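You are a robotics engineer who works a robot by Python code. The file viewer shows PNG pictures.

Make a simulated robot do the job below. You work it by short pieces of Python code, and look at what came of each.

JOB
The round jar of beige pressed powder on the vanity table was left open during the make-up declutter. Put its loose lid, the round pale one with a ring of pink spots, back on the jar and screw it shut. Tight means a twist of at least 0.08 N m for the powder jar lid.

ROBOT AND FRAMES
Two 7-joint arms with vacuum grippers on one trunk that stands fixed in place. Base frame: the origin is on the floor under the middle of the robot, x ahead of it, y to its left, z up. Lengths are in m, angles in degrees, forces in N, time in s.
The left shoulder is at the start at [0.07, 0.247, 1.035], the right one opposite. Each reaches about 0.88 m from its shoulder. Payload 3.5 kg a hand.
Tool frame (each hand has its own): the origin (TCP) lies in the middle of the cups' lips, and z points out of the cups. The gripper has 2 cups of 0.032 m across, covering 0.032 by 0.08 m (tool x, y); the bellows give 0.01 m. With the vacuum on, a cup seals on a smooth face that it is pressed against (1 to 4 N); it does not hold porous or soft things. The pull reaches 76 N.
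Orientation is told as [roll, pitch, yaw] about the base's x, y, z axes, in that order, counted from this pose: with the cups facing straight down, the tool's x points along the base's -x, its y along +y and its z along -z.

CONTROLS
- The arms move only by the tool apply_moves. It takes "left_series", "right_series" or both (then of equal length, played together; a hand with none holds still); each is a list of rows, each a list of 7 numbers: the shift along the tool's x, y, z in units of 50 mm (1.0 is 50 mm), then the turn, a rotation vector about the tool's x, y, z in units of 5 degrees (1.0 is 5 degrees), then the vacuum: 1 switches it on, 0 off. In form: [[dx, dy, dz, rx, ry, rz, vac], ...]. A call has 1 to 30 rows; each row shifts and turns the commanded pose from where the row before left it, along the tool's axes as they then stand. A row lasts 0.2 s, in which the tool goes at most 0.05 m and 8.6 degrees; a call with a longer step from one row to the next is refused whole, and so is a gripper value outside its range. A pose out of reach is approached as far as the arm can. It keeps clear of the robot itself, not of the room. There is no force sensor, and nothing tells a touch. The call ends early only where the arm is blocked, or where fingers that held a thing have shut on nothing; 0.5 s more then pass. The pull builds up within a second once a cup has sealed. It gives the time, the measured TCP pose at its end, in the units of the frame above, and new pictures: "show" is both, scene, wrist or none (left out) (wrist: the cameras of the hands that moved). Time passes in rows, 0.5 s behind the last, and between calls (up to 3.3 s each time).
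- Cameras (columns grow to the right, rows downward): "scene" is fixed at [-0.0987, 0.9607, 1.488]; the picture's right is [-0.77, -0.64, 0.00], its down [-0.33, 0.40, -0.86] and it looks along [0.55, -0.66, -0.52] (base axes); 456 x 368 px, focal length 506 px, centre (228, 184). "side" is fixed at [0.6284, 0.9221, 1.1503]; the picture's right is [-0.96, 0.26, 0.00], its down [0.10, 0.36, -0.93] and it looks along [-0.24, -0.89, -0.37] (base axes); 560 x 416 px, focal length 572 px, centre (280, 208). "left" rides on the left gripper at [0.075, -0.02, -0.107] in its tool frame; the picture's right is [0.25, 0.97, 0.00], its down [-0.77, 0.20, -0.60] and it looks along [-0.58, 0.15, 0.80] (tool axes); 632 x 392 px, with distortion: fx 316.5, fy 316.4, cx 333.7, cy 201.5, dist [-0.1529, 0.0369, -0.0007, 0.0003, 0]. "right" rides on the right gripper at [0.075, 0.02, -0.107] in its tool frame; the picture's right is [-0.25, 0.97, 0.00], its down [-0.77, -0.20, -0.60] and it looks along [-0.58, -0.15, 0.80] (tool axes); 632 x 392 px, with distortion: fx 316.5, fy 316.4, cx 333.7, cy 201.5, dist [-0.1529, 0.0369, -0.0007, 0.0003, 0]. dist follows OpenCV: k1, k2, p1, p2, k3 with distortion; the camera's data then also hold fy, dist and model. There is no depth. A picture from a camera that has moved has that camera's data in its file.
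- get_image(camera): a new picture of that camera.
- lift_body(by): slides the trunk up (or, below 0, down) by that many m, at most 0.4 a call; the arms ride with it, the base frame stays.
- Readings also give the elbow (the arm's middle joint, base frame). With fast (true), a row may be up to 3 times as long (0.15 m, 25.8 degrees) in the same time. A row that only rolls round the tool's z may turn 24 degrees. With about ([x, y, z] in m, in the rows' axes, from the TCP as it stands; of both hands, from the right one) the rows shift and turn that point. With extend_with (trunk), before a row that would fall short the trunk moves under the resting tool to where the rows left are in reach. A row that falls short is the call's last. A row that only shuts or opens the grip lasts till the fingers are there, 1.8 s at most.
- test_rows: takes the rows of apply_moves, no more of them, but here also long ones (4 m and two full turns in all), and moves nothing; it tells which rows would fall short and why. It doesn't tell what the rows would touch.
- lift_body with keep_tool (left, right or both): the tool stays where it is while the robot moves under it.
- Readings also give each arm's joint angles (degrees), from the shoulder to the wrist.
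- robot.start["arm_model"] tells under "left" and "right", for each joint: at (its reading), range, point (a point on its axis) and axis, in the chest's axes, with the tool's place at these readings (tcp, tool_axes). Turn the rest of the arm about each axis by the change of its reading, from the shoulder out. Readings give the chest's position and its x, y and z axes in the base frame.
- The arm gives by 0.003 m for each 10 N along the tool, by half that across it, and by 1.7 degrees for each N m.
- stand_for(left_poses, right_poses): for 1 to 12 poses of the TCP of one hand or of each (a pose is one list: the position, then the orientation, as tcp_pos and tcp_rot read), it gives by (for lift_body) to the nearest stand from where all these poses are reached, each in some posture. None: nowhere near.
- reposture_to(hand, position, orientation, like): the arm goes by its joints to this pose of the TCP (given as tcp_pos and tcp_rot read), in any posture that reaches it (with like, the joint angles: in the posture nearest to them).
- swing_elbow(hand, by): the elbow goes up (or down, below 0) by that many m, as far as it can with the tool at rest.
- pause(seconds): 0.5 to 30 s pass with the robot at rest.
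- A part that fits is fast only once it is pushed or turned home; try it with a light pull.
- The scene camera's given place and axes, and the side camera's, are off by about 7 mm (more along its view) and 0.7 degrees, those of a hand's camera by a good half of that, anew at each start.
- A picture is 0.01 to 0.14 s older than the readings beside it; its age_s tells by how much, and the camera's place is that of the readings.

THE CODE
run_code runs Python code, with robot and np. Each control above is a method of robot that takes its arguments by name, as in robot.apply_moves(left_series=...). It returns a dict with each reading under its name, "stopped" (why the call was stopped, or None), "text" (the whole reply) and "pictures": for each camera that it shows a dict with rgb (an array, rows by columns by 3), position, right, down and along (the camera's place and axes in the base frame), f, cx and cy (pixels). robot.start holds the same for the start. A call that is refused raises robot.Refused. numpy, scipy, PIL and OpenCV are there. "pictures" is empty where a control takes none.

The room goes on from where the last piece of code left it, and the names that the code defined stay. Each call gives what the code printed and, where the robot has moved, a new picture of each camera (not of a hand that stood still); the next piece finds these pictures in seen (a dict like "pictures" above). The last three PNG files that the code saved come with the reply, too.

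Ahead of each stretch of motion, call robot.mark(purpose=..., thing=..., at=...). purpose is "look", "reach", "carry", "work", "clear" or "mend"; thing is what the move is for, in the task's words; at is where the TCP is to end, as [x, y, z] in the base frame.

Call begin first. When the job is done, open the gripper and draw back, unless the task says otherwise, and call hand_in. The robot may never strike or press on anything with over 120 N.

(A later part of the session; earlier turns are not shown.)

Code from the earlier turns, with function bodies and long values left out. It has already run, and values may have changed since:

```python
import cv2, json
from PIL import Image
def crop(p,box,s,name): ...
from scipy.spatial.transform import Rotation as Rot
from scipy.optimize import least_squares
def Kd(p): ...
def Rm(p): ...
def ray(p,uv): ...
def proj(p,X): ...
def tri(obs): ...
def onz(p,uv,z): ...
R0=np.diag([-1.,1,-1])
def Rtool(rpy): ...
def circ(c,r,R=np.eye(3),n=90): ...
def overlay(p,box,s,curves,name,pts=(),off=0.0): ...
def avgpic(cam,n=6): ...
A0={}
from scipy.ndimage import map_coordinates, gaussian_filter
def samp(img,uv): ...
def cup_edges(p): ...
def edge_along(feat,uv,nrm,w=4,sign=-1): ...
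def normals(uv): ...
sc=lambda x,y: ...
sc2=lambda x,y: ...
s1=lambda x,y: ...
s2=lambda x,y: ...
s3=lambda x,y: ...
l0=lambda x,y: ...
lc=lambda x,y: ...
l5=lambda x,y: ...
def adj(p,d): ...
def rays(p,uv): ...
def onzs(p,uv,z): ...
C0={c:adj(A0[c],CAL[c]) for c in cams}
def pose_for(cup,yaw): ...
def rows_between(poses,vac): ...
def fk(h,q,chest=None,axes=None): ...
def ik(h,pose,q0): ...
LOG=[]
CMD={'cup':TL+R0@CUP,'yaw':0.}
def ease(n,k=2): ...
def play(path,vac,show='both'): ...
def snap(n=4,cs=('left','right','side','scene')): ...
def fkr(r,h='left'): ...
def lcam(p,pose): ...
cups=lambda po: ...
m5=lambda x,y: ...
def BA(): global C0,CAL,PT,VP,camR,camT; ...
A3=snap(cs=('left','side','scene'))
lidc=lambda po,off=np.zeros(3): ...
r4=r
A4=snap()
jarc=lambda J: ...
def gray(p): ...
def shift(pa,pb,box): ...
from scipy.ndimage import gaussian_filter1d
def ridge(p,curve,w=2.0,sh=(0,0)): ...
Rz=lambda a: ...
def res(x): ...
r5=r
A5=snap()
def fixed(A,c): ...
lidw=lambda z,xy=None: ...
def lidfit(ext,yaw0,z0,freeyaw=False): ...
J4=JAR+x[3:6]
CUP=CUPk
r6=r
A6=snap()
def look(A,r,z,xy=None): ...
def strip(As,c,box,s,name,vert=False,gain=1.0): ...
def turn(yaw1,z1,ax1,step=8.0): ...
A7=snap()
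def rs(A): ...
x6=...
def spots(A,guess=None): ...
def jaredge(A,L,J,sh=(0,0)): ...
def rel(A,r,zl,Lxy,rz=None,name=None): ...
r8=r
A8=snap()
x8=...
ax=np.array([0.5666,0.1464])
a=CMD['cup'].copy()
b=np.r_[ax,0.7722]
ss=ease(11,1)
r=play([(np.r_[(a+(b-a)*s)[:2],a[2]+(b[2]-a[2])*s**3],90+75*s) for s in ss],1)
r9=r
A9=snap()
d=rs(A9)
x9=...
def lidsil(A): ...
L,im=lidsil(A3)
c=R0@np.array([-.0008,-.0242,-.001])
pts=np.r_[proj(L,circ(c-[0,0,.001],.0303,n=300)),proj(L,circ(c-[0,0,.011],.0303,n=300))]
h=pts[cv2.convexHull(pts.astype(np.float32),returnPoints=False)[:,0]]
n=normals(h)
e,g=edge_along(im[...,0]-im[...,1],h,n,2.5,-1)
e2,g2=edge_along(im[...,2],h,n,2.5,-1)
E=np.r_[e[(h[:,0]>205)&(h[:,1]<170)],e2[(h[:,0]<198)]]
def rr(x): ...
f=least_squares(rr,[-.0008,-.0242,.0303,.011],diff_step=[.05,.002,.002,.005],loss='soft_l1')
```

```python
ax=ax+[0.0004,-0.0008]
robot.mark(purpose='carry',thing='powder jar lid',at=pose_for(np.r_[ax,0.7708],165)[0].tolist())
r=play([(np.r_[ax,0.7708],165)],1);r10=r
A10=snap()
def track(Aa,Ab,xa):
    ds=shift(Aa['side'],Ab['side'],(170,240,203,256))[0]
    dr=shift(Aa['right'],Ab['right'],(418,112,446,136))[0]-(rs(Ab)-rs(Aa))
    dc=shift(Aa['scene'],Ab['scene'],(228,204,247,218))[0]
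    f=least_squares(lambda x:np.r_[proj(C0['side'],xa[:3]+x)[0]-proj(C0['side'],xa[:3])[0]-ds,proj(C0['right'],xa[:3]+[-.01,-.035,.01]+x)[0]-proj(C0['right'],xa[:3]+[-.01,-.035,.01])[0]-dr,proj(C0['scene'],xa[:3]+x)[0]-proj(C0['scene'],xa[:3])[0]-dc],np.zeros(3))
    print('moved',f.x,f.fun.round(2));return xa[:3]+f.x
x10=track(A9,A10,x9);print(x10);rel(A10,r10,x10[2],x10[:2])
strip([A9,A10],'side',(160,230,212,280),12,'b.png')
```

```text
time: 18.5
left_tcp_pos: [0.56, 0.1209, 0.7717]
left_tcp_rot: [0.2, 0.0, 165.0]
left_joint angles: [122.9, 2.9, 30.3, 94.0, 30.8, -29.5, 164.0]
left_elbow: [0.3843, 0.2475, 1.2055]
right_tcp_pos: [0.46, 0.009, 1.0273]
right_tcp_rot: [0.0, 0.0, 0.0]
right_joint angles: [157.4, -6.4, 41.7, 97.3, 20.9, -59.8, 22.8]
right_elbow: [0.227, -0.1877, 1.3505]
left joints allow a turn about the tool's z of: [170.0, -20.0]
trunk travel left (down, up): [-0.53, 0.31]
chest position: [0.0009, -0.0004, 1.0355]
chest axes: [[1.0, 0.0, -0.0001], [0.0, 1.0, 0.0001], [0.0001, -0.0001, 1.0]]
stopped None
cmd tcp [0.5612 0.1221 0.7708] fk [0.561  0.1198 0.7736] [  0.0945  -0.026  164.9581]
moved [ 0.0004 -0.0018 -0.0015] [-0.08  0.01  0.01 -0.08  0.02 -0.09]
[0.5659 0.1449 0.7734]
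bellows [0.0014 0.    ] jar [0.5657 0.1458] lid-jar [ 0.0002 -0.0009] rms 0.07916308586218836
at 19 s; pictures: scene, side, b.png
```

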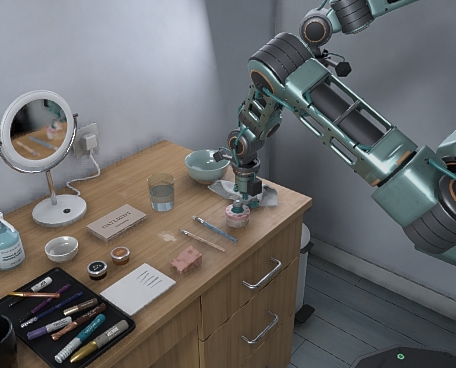

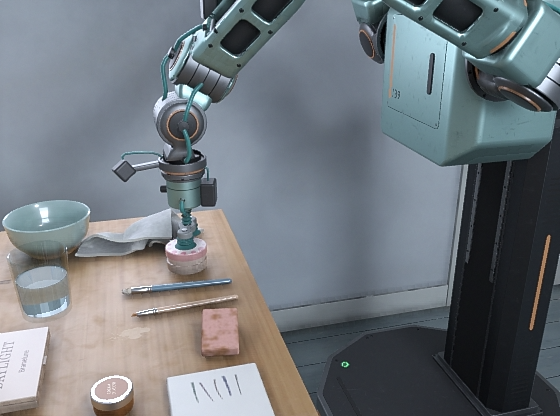

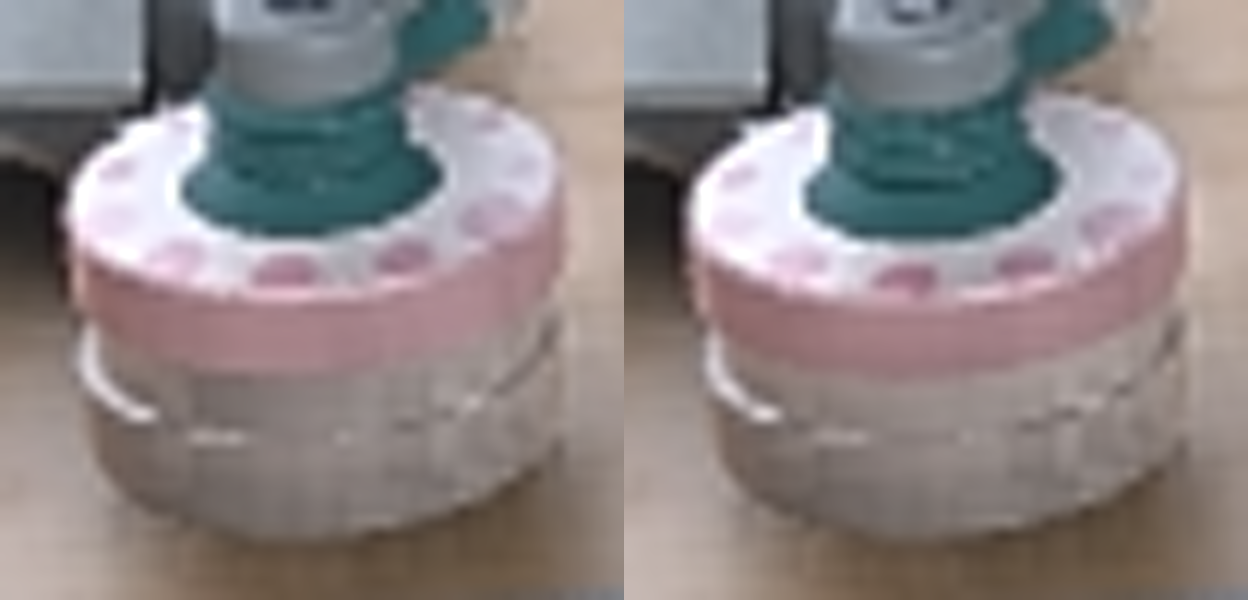

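```python
ax=ax+[0.0,0.0006]
robot.mark(purpose='carry',thing='powder jar lid',at=pose_for(np.r_[ax,0.7685],165)[0].tolist())
r=play([(np.r_[ax,z],165) for z in(0.7707,0.7700,0.7693,0.7685)],1);r11=r
A11=snap()
x11=track(A10,A11,x10);print(x11);rel(A11,r11,x11[2],x11[:2])
strip([A10,A11],'side',(160,230,212,280),12,'b.png')
```

```text
time: 19.4
left_tcp_pos: [0.5603, 0.1233, 0.7717]
left_tcp_rot: [-0.2, 0.0, 164.9]
left_joint angles: [122.8, 2.9, 30.2, 94.0, 30.9, -29.2, 163.9]
left_elbow: [0.3851, 0.247, 1.2077]
right_tcp_pos: [0.4597, 0.009, 1.0274]
right_tcp_rot: [0.0, 0.0, 0.0]
right_joint angles: [157.4, -6.4, 41.7, 97.3, 20.9, -59.8, 22.8]
right_elbow: [0.227, -0.1877, 1.3505]
left joints allow a turn about the tool's z of: [170.0, -20.0]
trunk travel left (down, up): [-0.53, 0.31]
chest position: [0.0006, -0.0004, 1.0356]
chest axes: [[1.0, 0.0, 0.0003], [0.0, 1.0, 0.0001], [-0.0003, -0.0001, 1.0]]
stopped None
cmd tcp [0.5612 0.1227 0.7685] fk [0.5615 0.1211 0.7729] [ -0.1319   0.1372 164.9612]
moved [-0.0001  0.0009 -0.0008] [0.11 0.06 0.03 0.16 0.14 0.05]
[0.5659 0.1459 0.7727]
bellows [ 0.0016 -0.    ] jar [0.5658 0.1464] lid-jar [ 0.0001 -0.0006] rms 0.08001505664679079
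at 20 s; pictures: scene, side, b.png
```

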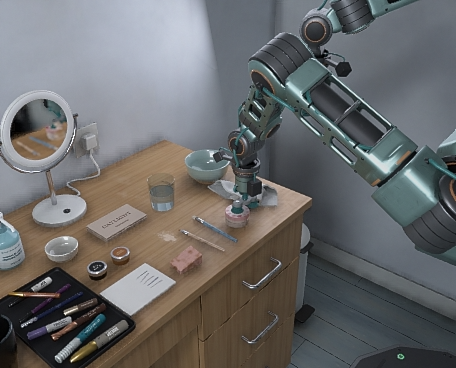

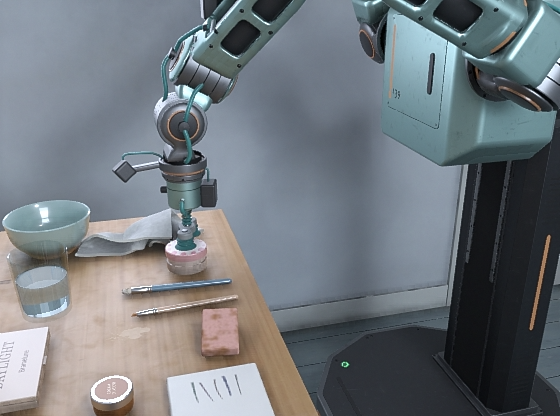

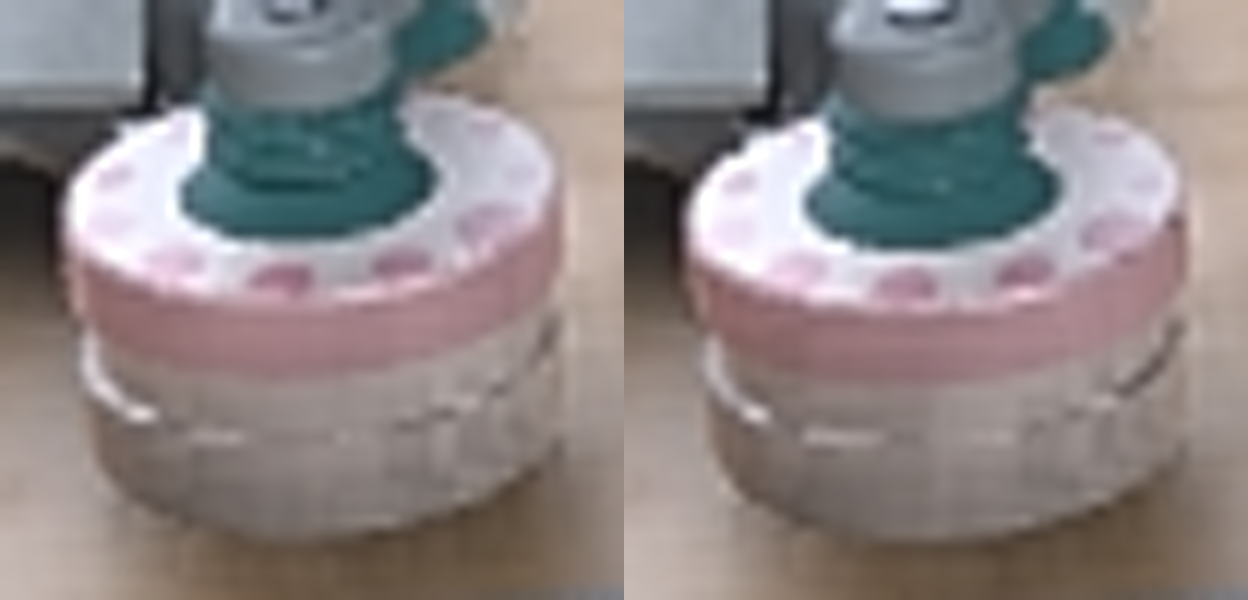

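```python
def lcam_from(A,r,xl):
    R=fkr(r)[1];s=spots(A);s4=spots(A4);Lc_=lcam(A['left'],(np.zeros(3),R0));P4={k:onz(Lc_,s4[k],.001) for k in s4}
    f=least_squares(lambda x:np.concatenate([proj(Lc_,P4[k]+[0,x[1],x[0]])[0]-s[k] for k in s]),[0,0.])
    return lcam(A['left'],(np.array(xl[:3])-R@np.array([-.0008,-.0242+f.x[1],-.001-f.x[0]]),R))
def unwrap(cam,J,a0,a1,z0=.741,z1=.756,rad=.030,ppd=8,h=110,gain=8):
    a=np.radians(np.arange(a0,a1,1/ppd));z=np.linspace(z1,z0,h);aa,zz=np.meshgrid(a,z)
    X=np.c_[J[0]+rad*np.cos(aa.ravel()),J[1]+rad*np.sin(aa.ravel()),zz.ravel()];uv=proj(cam,X)
    g=map_coordinates(gray(cam),[uv[:,1]-.5,uv[:,0]-.5],order=3).reshape(aa.shape)
    g=g-gaussian_filter1d(g,8*ppd,axis=1,mode='nearest');g=np.clip(128+g*gain,0,255).astype(np.uint8);g[-3:]=0;g[:8,::10*ppd]=255;return g
Ja=(.5665,.145);Jb=(.5658,.1461)
rows=[unwrap(lcam_from(A,r_,x_),J,-70,70,gain=16) for A,r_,x_,J in[(A4,r4,(.5659,.1455,.8023),Ja),(A5,r5,(.5661,.145,.7768),Ja),(A6,r6,x6,(.567,.1445)),(A9,r9,x9,Jb),(A10,r10,x10,(.5657,.1458)),(A11,r11,x11,(.5658,.1464))]]
Image.fromarray(np.concatenate(rows)).save('a.png')
rows=[unwrap(fixed(A,'side'),J,15,155) for A,J in[(A0,J4),(A4,J4),(A5,J4),(A6,J4),(A7,(.5663,.1461)),(A8,(.5663,.1461)),(A9,(.5663,.1461)),(A11,(.5663,.1464))]]
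Image.fromarray(np.concatenate(rows)).save('b.png')
```

```text
at 20 s; pictures: a.png, b.png
```

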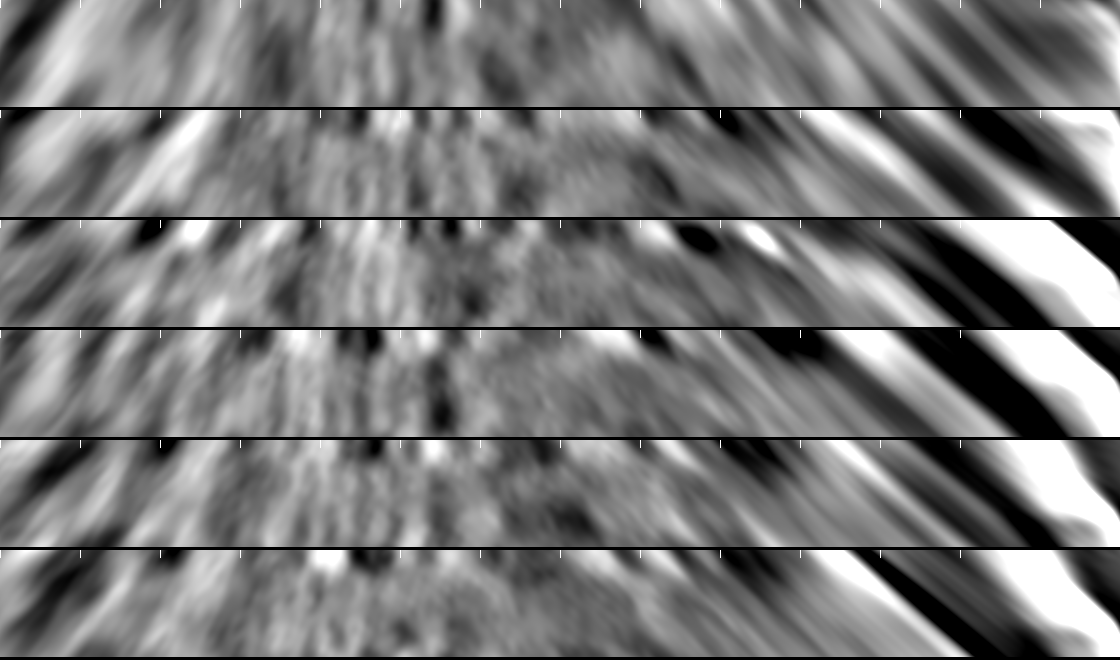

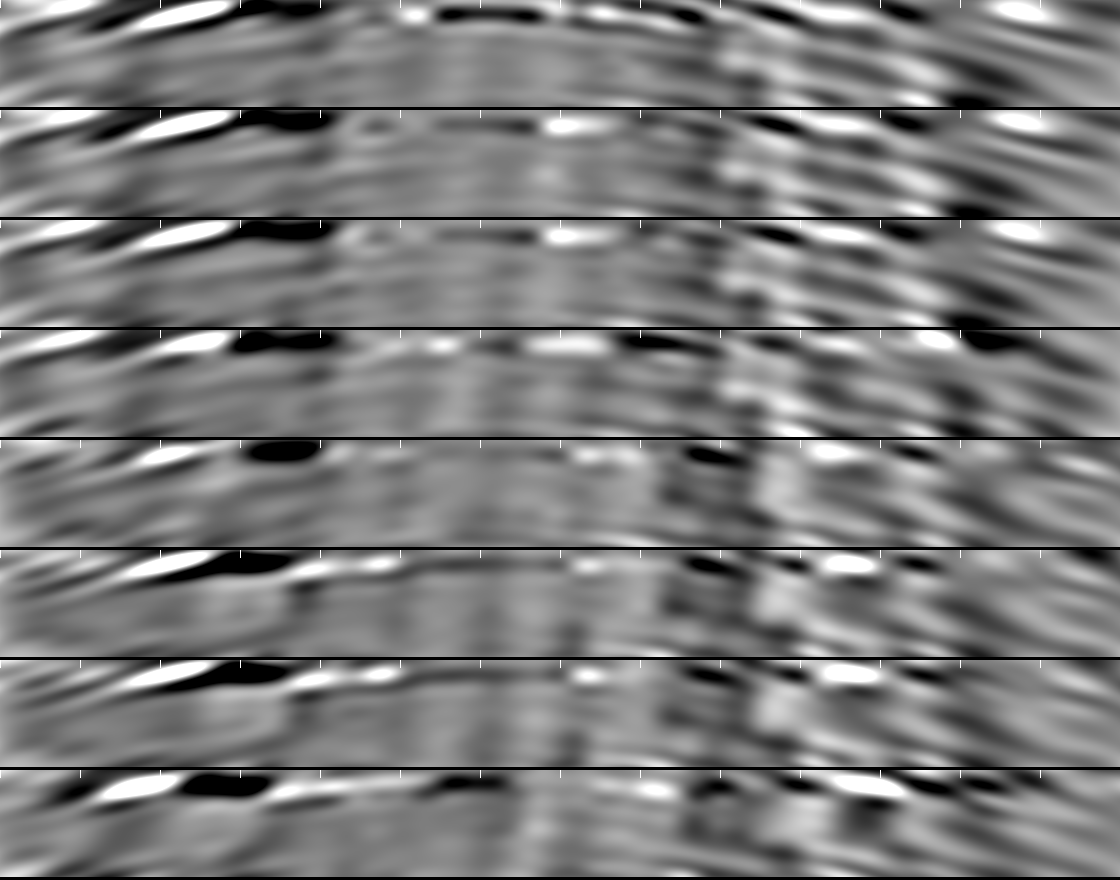

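```python
CMD['tilt']=0.
def pose_for(cup,yaw,tilt=0.):
    R=Rtool([0,0,yaw]);piv=np.array(cup)+R@[0,0,.008];R=R@Rot.from_euler('x',tilt,degrees=True).as_matrix()
    return piv-R@(CUP+[0,0,.008]),R
def play(path,vac,show='both'):
    ps=[pose_for(CMD['cup'],CMD['yaw'],CMD['tilt'])]+[pose_for(*q) for q in path]
    r=robot.apply_moves(left_series=rows_between(ps,vac),show=show)
    CMD['cup']=np.array(path[-1][0]);CMD['yaw']=path[-1][1];CMD['tilt']=path[-1][2]
    r['cmd']=dict(CMD);LOG.append(r)
    for k in('time','left_tcp_pos','left_tcp_rot','left_joint angles','chest position','chest axes','stopped'):print(k,r[k])
    print([l for l in r['text'].split('\n') if 'allow' in l or 'short' in l])
    p_,R,_=fk('left',r['left_joint angles'],r['chest position'],r['chest axes'])
    print('cmd tcp',ps[-1][0],'fk',p_,Rot.from_matrix(R@R0).as_euler('xyz',degrees=True))
    return r
u=np.array([.259,.966]);ax0=ax.copy()
path=[(np.r_[ax0+u*d,z],165,t) for z,t,d in[(.7712,1.2,-.0003),(.7712,3.8,-.0003),(.7704,3.8,.0004),(.7699,3.8,.0013),(.7690,3.8,.0020),(.7680,3.0,.0025)]]
robot.mark(purpose='mend',thing='powder jar lid',at=pose_for(*path[-1])[0].tolist())
r=play(path,1);r12=r
A12=snap()
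strip([A11,A12],'side',(160,230,212,280),12,'b.png')
strip([A11,A12],'scene',(218,195,258,235),15,'c.png')
strip([A11,A12],'left',(180,80,360,200),4,'a.png')
```

```text
time 21.1
left_tcp_pos [0.5603, 0.1243, 0.767]
left_tcp_rot [-3.1, 0.0, 165.1]
left_joint angles [122.7, 0.8, 29.6, 93.7, 32.5, -28.8, 164.5]
chest position [0.0012, -0.0, 1.0355]
chest axes [[1.0, 0.0, -0.0004], [0.0, 1.0, -0.0003], [0.0004, 0.0003, 1.0]]
stopped None
["left joints allow a turn about the tool's z of: [160.0, -20.0]"]
cmd tcp [0.5618 0.1247 0.7667] fk [0.5617 0.1233 0.7689] [ -3.1044  -0.1229 165.0249]
at 21 s; pictures: scene, left, side, b.png, c.png, a.png
```

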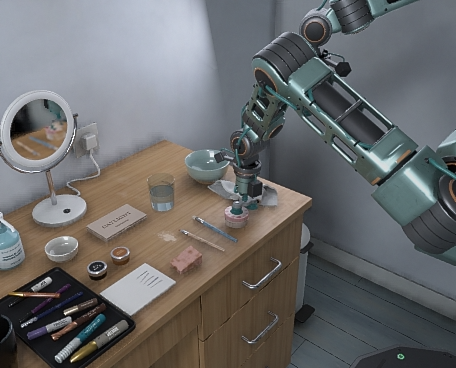

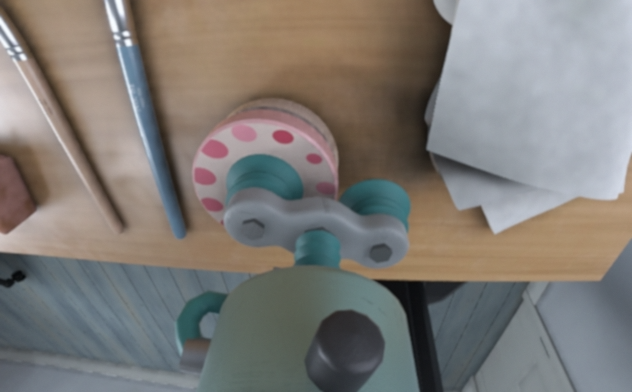

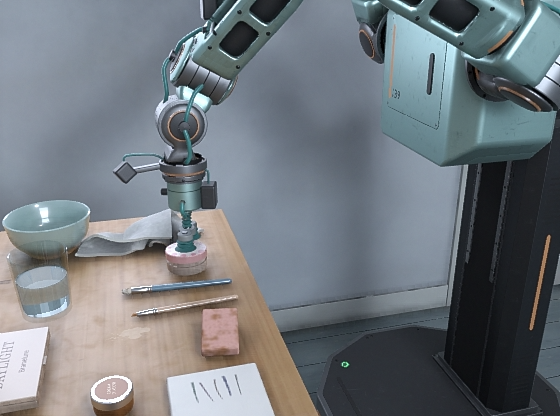

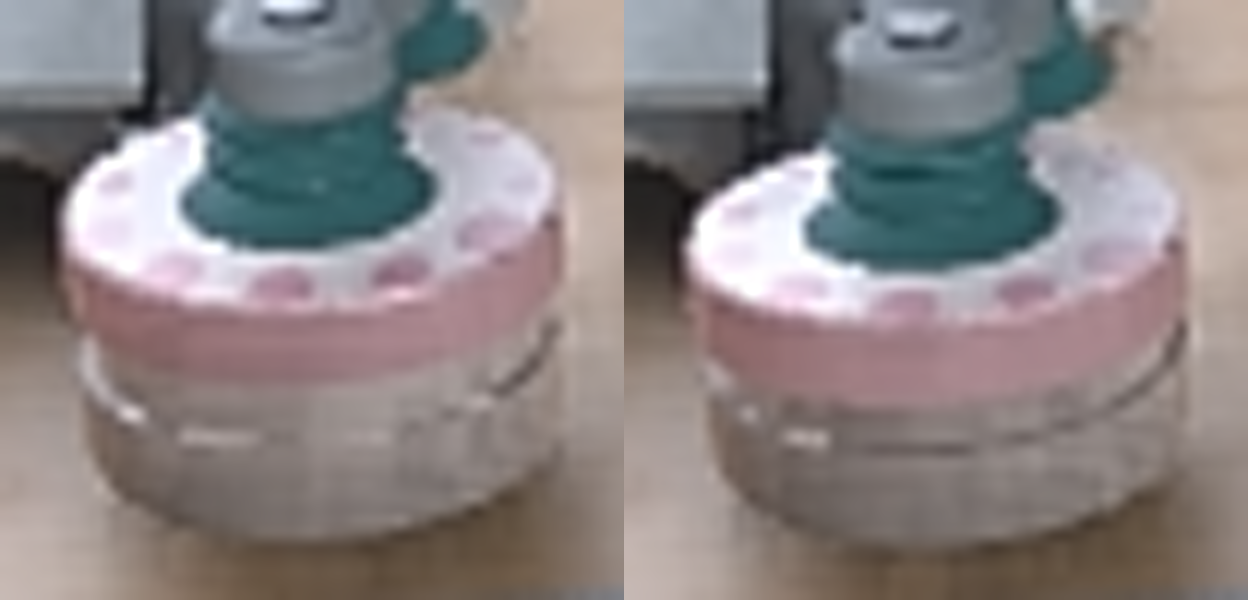

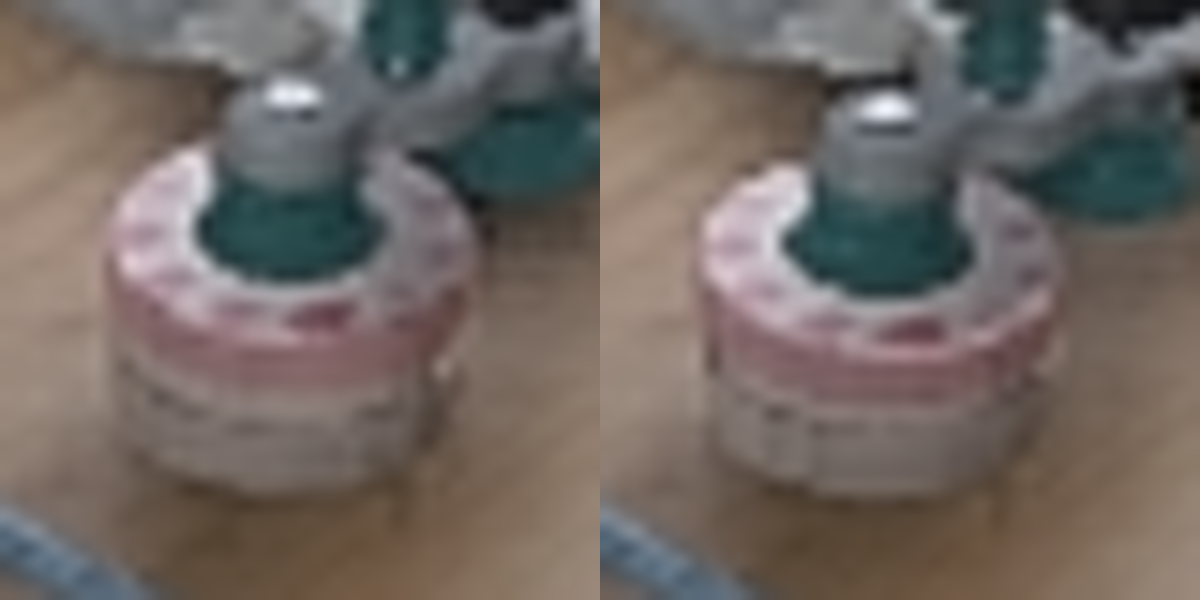

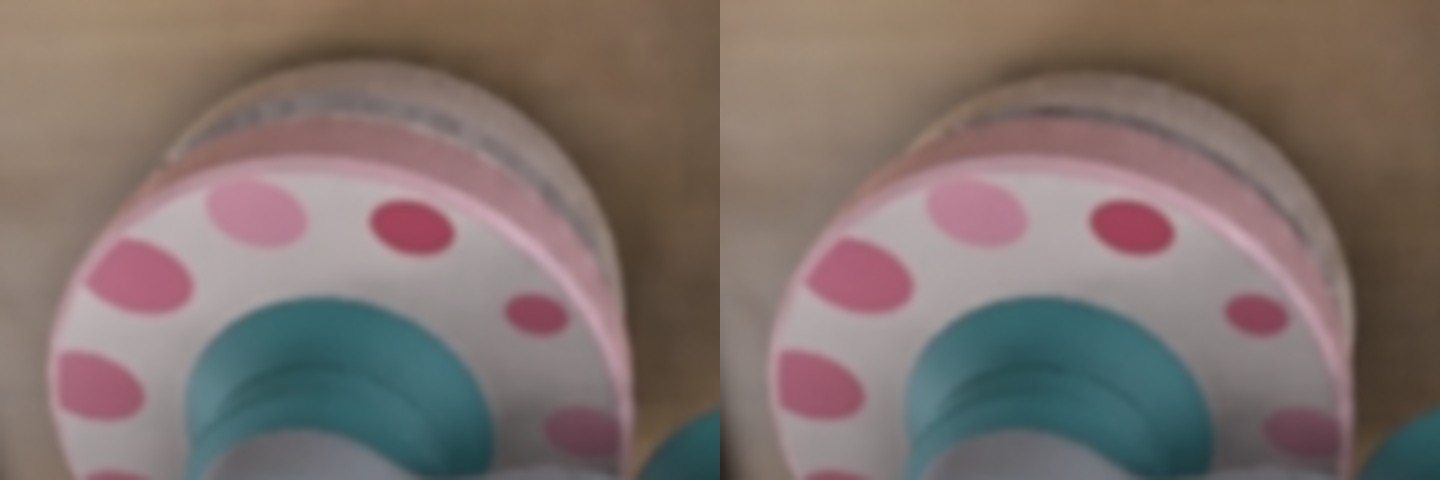

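```python
x12=track(A11,A12,x11);print(x12);rel(A12,r12,x12[2],x12[:2])
ax=ax0+u*.0024
path=[(np.r_[ax,z],165,t) for z,t in[(.7672,1.7),(.7662,0.6),(.7650,0.4)]]
robot.mark(purpose='carry',thing='powder jar lid',at=pose_for(*path[-1])[0].tolist())
r=play(path,1);r13=r
A13=snap()
look(A13,r,0.768,np.array([.5664,.1480]))
```

```text
moved [-0.0003  0.0007 -0.0034] [0.08 0.06 0.1  0.24 0.37 0.19]
[0.5656 0.1466 0.7692]
bellows [ 0.0016 -0.    ] jar [0.5654 0.1467] lid-jar [ 0.0002 -0.0002] rms 0.062200112380864925
time 22.3
left_tcp_pos [0.5613, 0.1236, 0.7665]
left_tcp_rot [-0.2, 0.0, 165.0]
left_joint angles [123.1, 1.5, 27.5, 94.1, 27.6, -29.4, 165.3]
chest position [0.001, -0.0002, 1.0357]
chest axes [[1.0, 0.0, -0.0002], [0.0, 1.0, -0.0001], [0.0002, 0.0001, 1.0]]
stopped None
["left joints allow a turn about the tool's z of: [160.0, -20.0]"]
cmd tcp [0.5618 0.125  0.7648] fk [0.5619 0.1238 0.7675] [ -0.2588  -0.0026 164.9916]
at 22 s; pictures: scene, side, a.png, b.png, c.png
```

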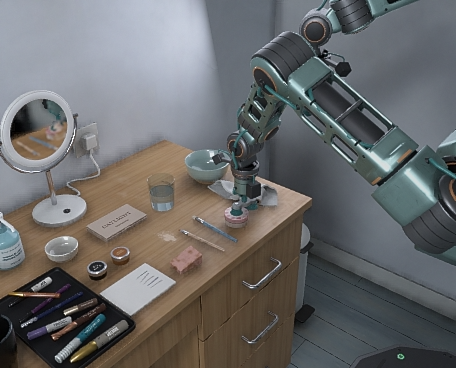

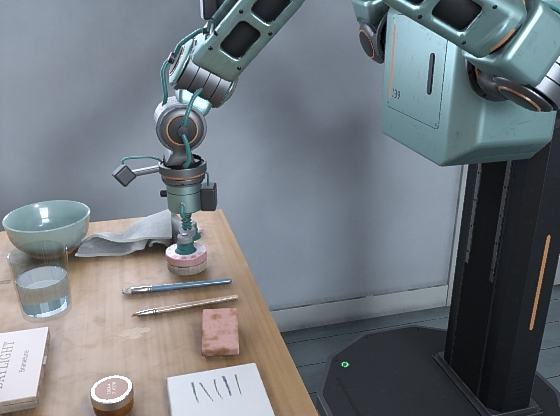

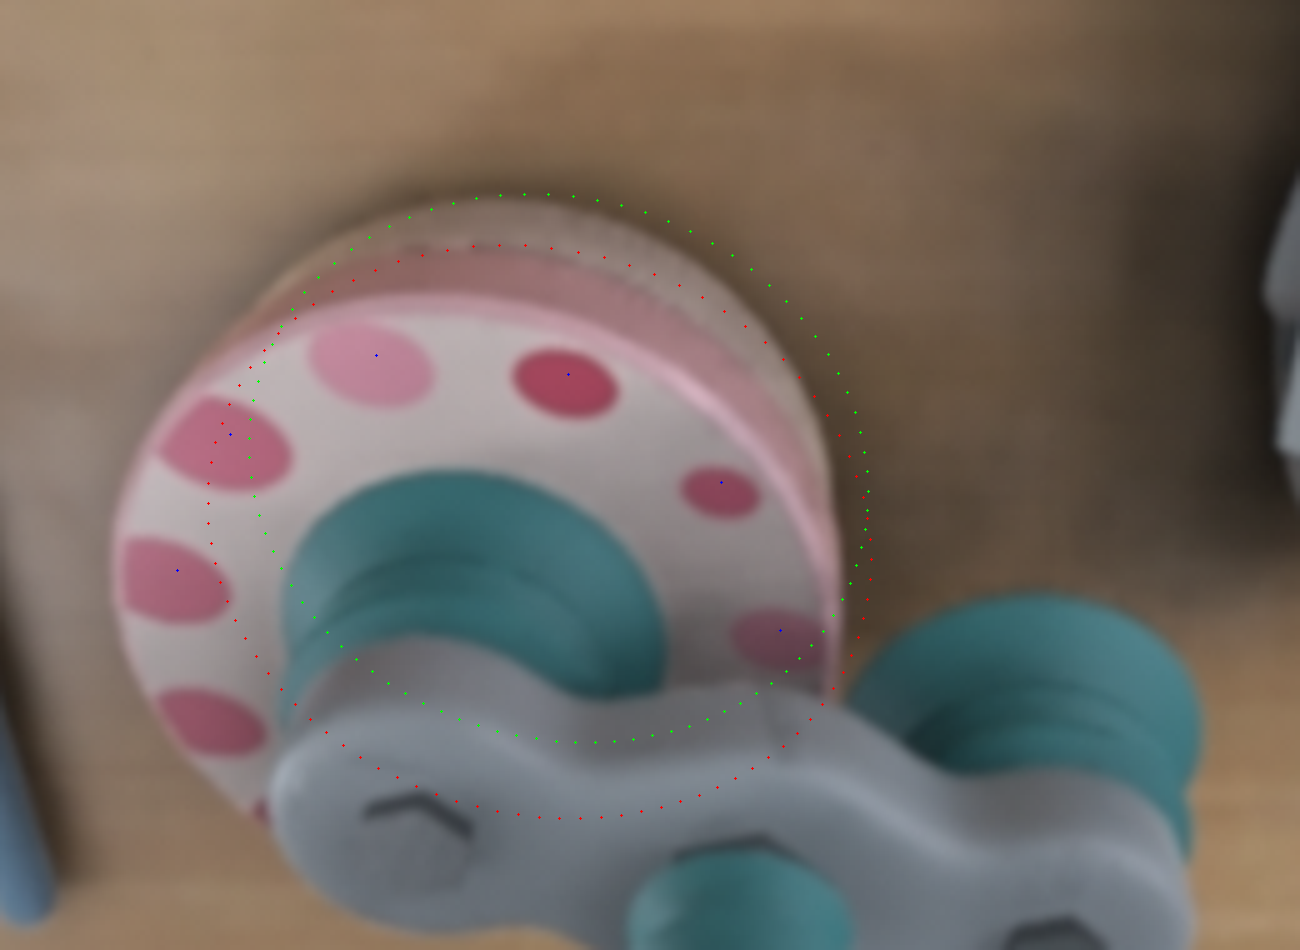

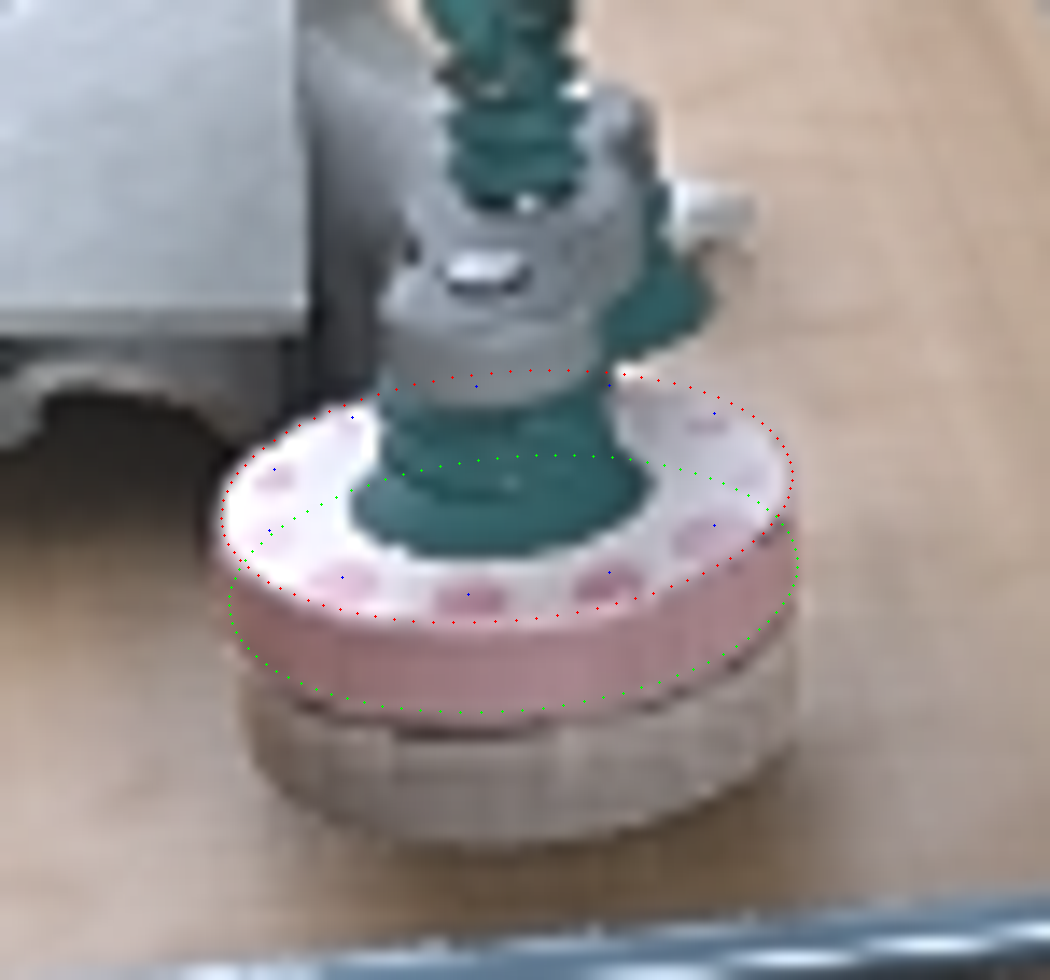

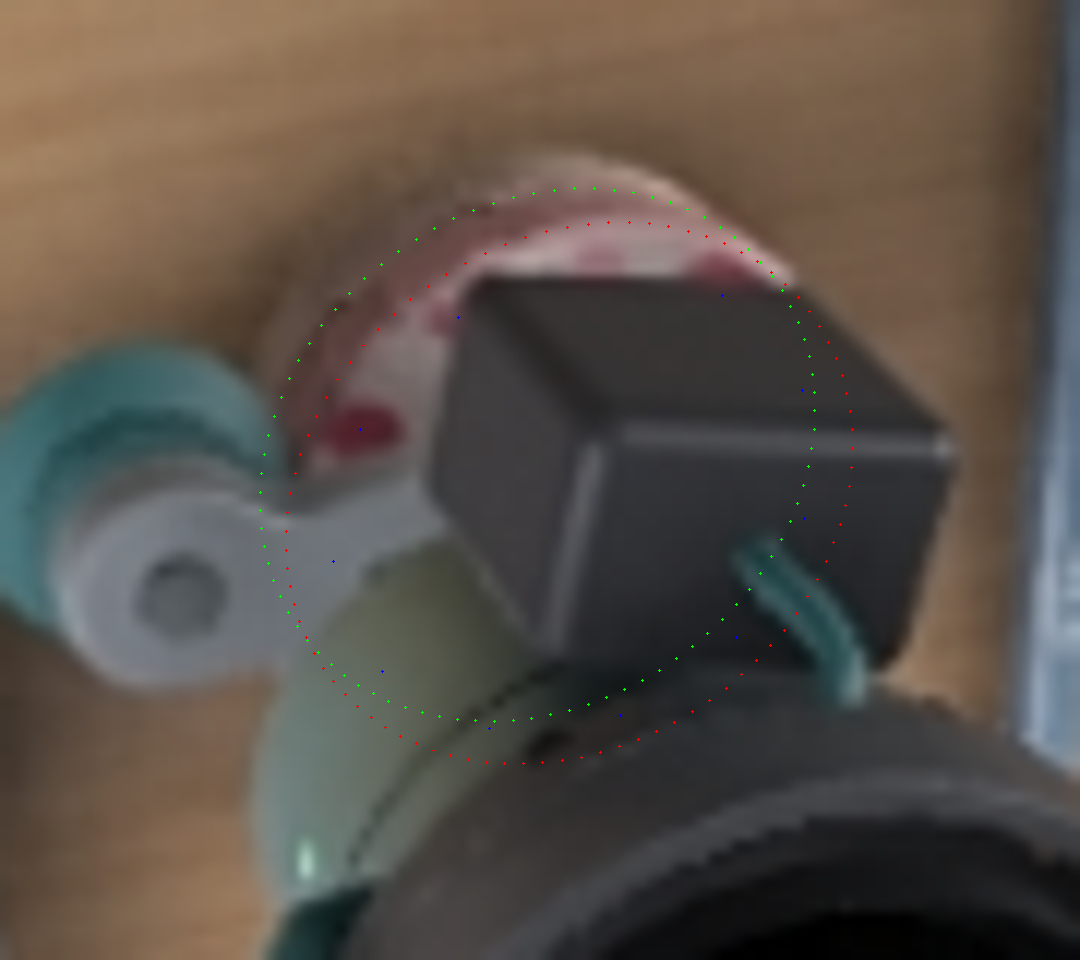

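```python
x13=lidfit([('right','sp3',(410+361/12,80+430/12)-rs(A13)),('side','sp8',(150+471/14,215+599/14)),('side','sp7',(150+607/14,215+582/14)),('side','sp9',(150+343/14,215+581/14)),('side','sp0',(150+273/14,215+479/14))],74.7,.767)
def turn(yaw1,z1,ax1,step=8.0,pre=(),tilt=None):
    a=CMD['cup'].copy() if not pre else pre[-1][0];y0=CMD['yaw'];b=np.r_[ax1,z1];n=int(np.ceil(abs(yaw1-y0)/step));t0=CMD['tilt'];t1=t0 if tilt is None else tilt
    robot.mark(purpose='work',thing='powder jar lid',at=pose_for(b,yaw1,t1)[0].tolist())
    return play(list(pre)+[(a+(b-a)*s,y0+(yaw1-y0)*s,t0+(t1-t0)*s) for s in np.arange(1,n+1)/n],1)
r=turn(90,0.7610,ax,pre=[(np.r_[ax,.7635],165,.4),(np.r_[ax,.7622],165,.4)],tilt=0.);r14=r
A14=snap()
look(A14,r,0.7665,np.array([.5664,.1480]))
```

```text
lid [0.5666 0.1482 0.7674 0.0622] minus jar [-0.0006  0.003   0.0045] res [-0.  -0.  -0.7  0.5  0.7 -0.7 -0.2  0.8  0.2 -0.7  0.1]
time 25.4
left_tcp_pos [0.5421, 0.1457, 0.7637]
left_tcp_rot [-0.9, 1.0, 90.1]
left_joint angles [128.9, -4.7, 12.8, 101.4, 7.0, -26.4, 98.5]
chest position [0.0006, -0.0003, 1.0357]
chest axes [[1.0, 0.0, 0.0003], [0.0, 1.0, 0.0], [-0.0003, 0.0, 1.0]]
stopped None
["left joints allow a turn about the tool's z of: [100.0, -90.0]"]
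cmd tcp [0.5434 0.148  0.761 ] fk [0.543  0.1457 0.7661] [-0.9649  0.9589 90.046 ]
at 25 s; pictures: scene, left, side, a.png, b.png, c.png
```

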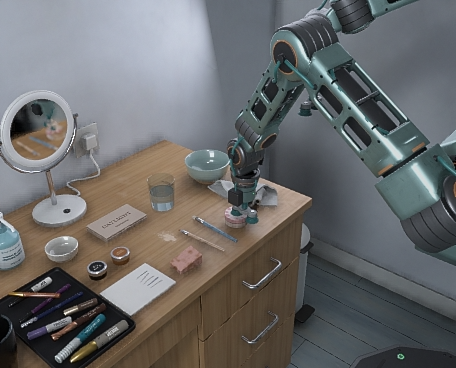

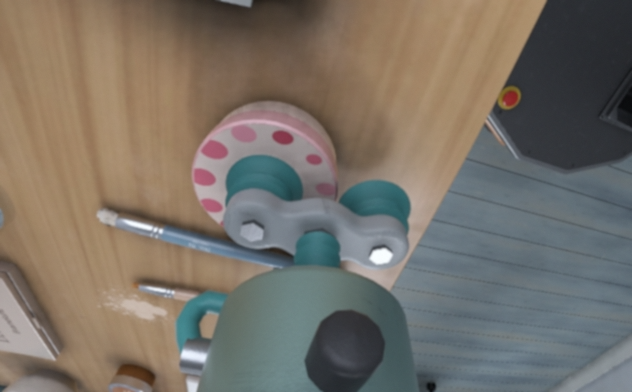

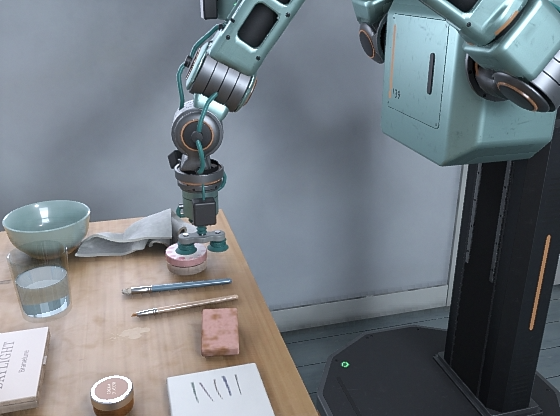

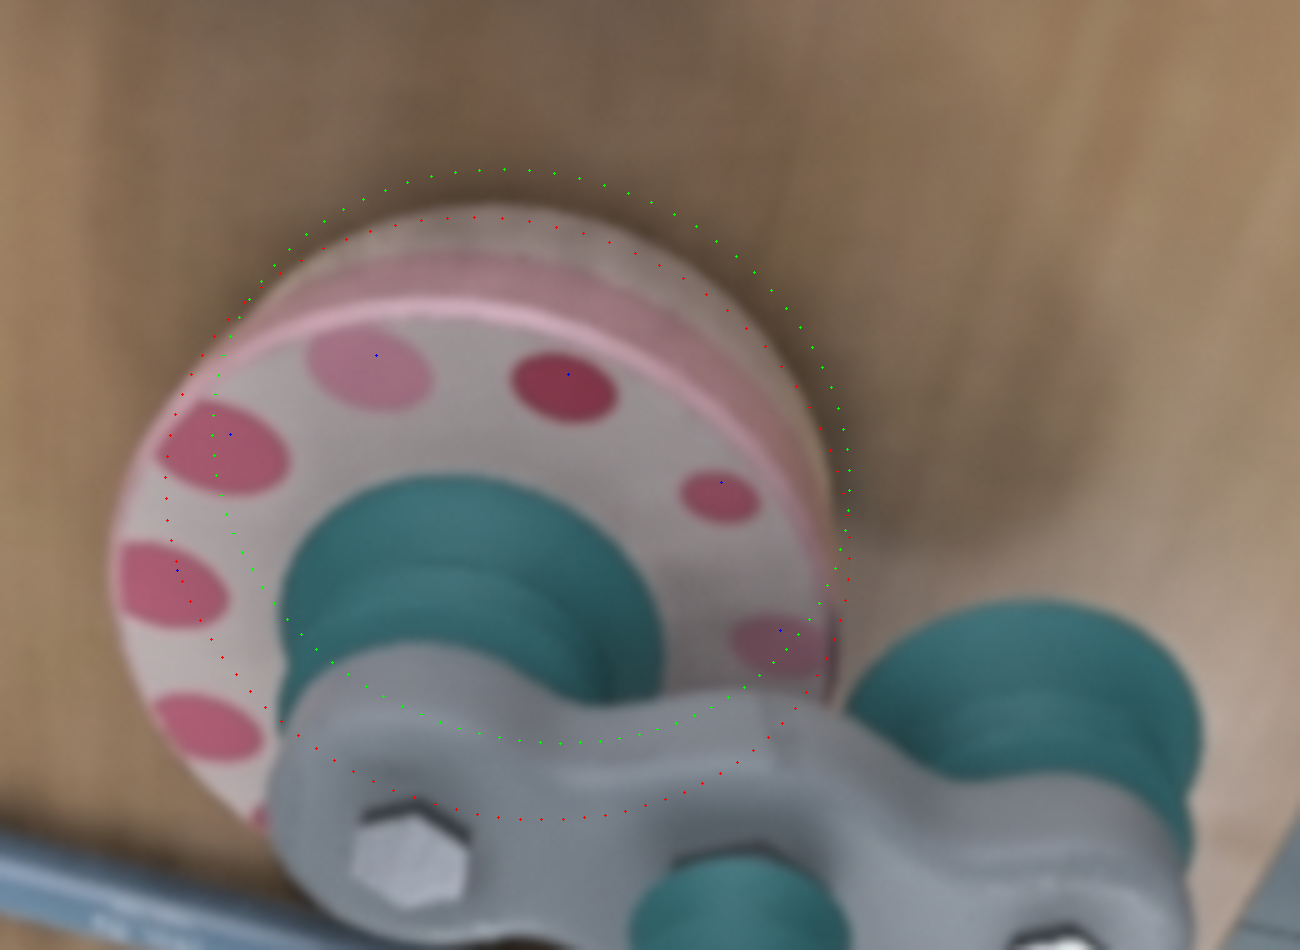

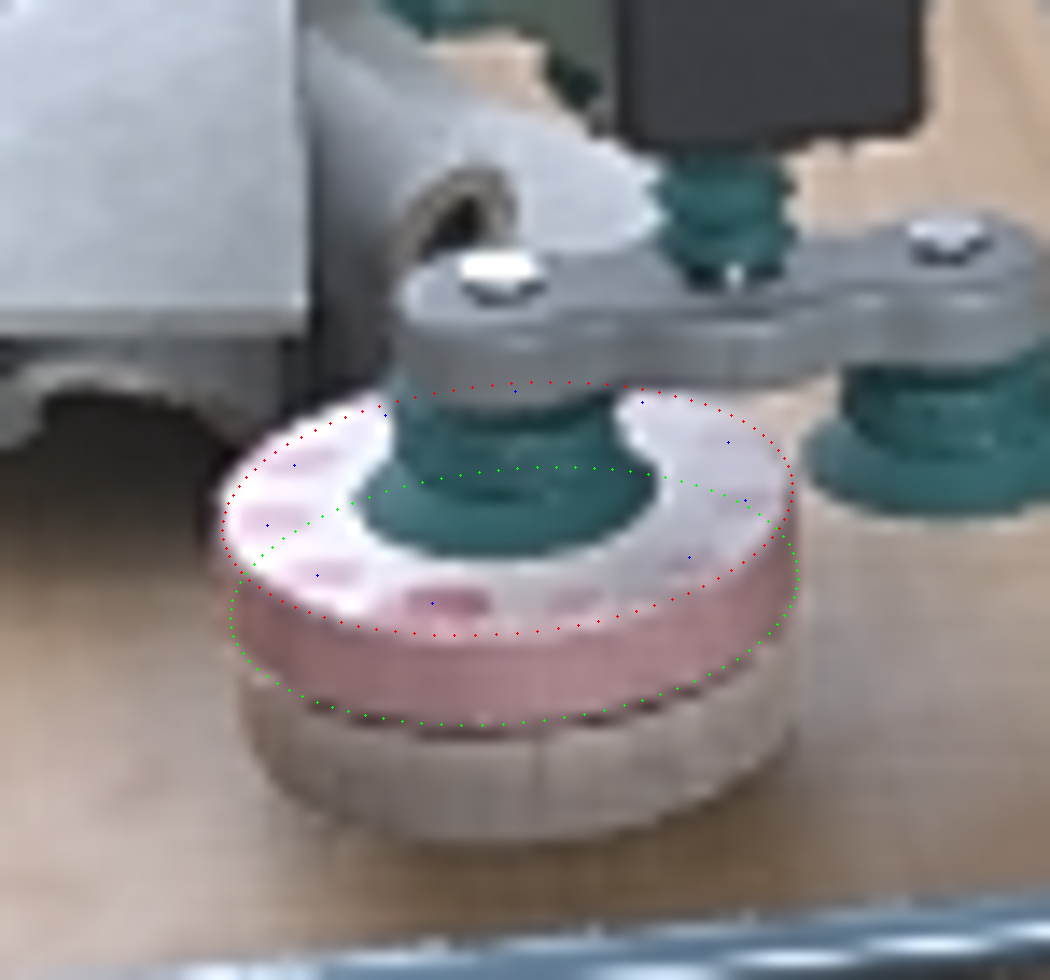

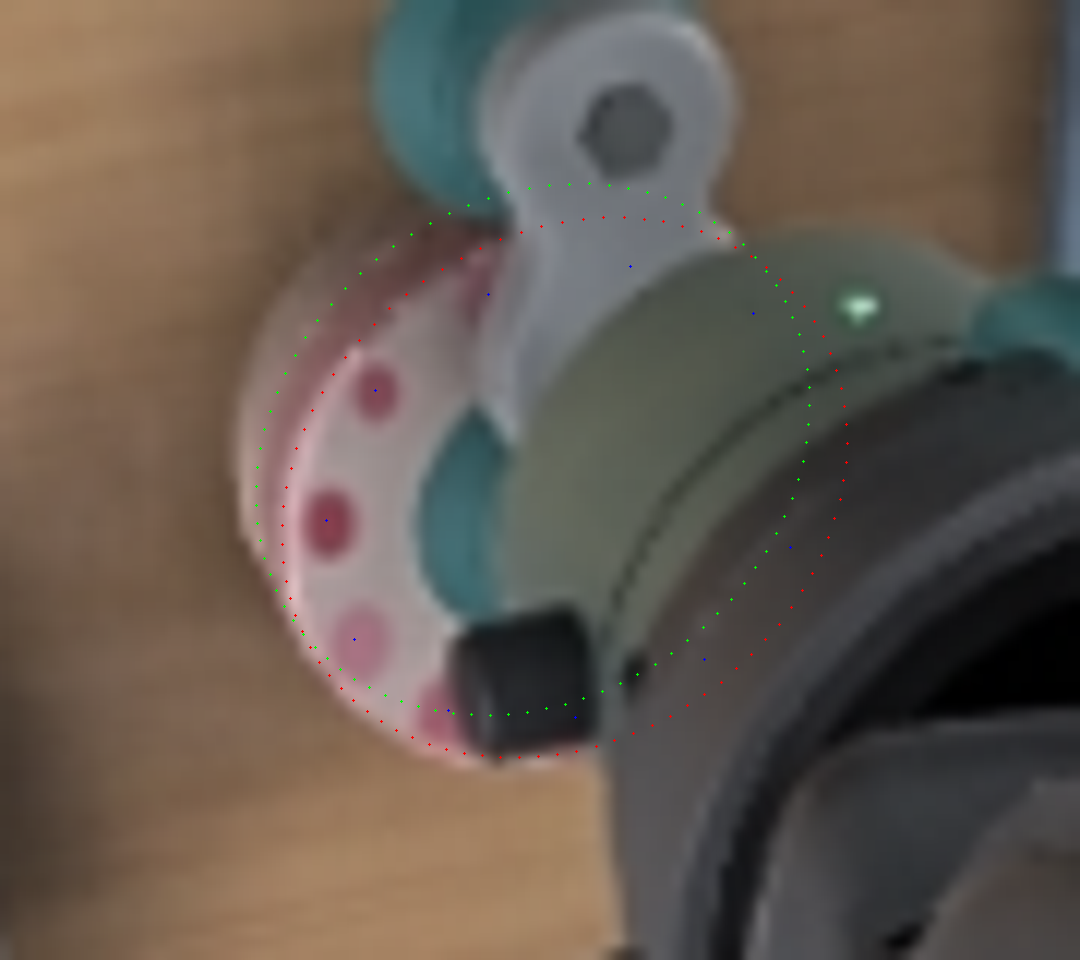

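```python
r=turn(-30,0.7578,ax,pre=[]);r15=r
A15=snap()
look(A15,r,0.7660,np.array([.5664,.1480]))
def profile(A):
    cam=fixed(A,'side');a=np.radians(np.arange(55,116,2.));z=np.arange(.772,.735,-.0001);aa,zz=np.meshgrid(a,z)
    uv=proj(cam,np.c_[.5664+.0306*np.cos(aa.ravel()),.148+.0306*np.sin(aa.ravel()),zz.ravel()])
    pr=np.stack([map_coordinates(np.asarray(cam['rgb'],float)[...,c],[uv[:,1]-.5,uv[:,0]-.5],order=3).reshape(aa.shape).mean(1) for c in range(3)],1)
    return z,pr
def edges(A):
    z,pr=profile(A);g=gaussian_filter1d(pr.mean(1),4,order=1);out=[]
    for lo,hi,sg in((.762,.770,-1),(.7535,.759,-1),(.751,.7555,1),(.737,.743,-1)):
        m=(z>lo)&(z<hi);out.append(z[m][(g[m]*sg).argmax()])
    m=(z>.7525)&(z<.758)
    print('top,lidbottom,shoulder,foot',np.array(out),'top-foot %.4f'%(out[0]-out[3]),'min',pr.mean(1)[m].min().round(),'body',pr.mean(1)[(z>.749)&(z<.751)].mean().round(), 'spots',{k:v.round(1) for k,v in spots(A).items()})
for A in(A13,A14,A15): edges(A)
```

```text
time 29.1
left_tcp_pos [0.5771, 0.1687, 0.7616]
left_tcp_rot [-2.1, -0.3, -30.2]
left_joint angles [125.4, -11.9, -4.2, 92.4, -14.9, -32.5, -14.9]
chest position [-0.0003, -0.0004, 1.0347]
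chest axes [[1.0, -0.0001, 0.0005], [0.0001, 1.0, 0.0002], [-0.0005, -0.0002, 1.0]]
stopped None
["left joints allow a turn about the tool's z of: [50.0, -230.0]"]
cmd tcp [0.5793 0.1697 0.7578] fk [0.5773 0.1685 0.7619] [ -2.2488  -0.3331 -30.2234]
top,lidbottom,shoulder,foot [0.7659 0.7555 0.7531 0.741 ] top-foot 0.0249 min 94.0 body 124.0 spots {'sp0': array([283.1, 136.8]), 'sp1': array([314.1, 158.6])}
top,lidbottom,shoulder,foot [0.7648 0.7554 0.7532 0.7411] top-foot 0.0237 min 89.0 body 127.0 spots {'sp0': array([282.8, 137.6]), 'sp1': array([314. , 159.6])}
top,lidbottom,shoulder,foot [0.7638 0.7549 0.7528 0.7411] top-foot 0.0227 min 96.0 body 108.0 spots {'sp0': array([282.4, 139.1]), 'sp1': array([313.8, 161.3])}
at 29 s; pictures: scene, left, side, a.png, b.png, c.png
```

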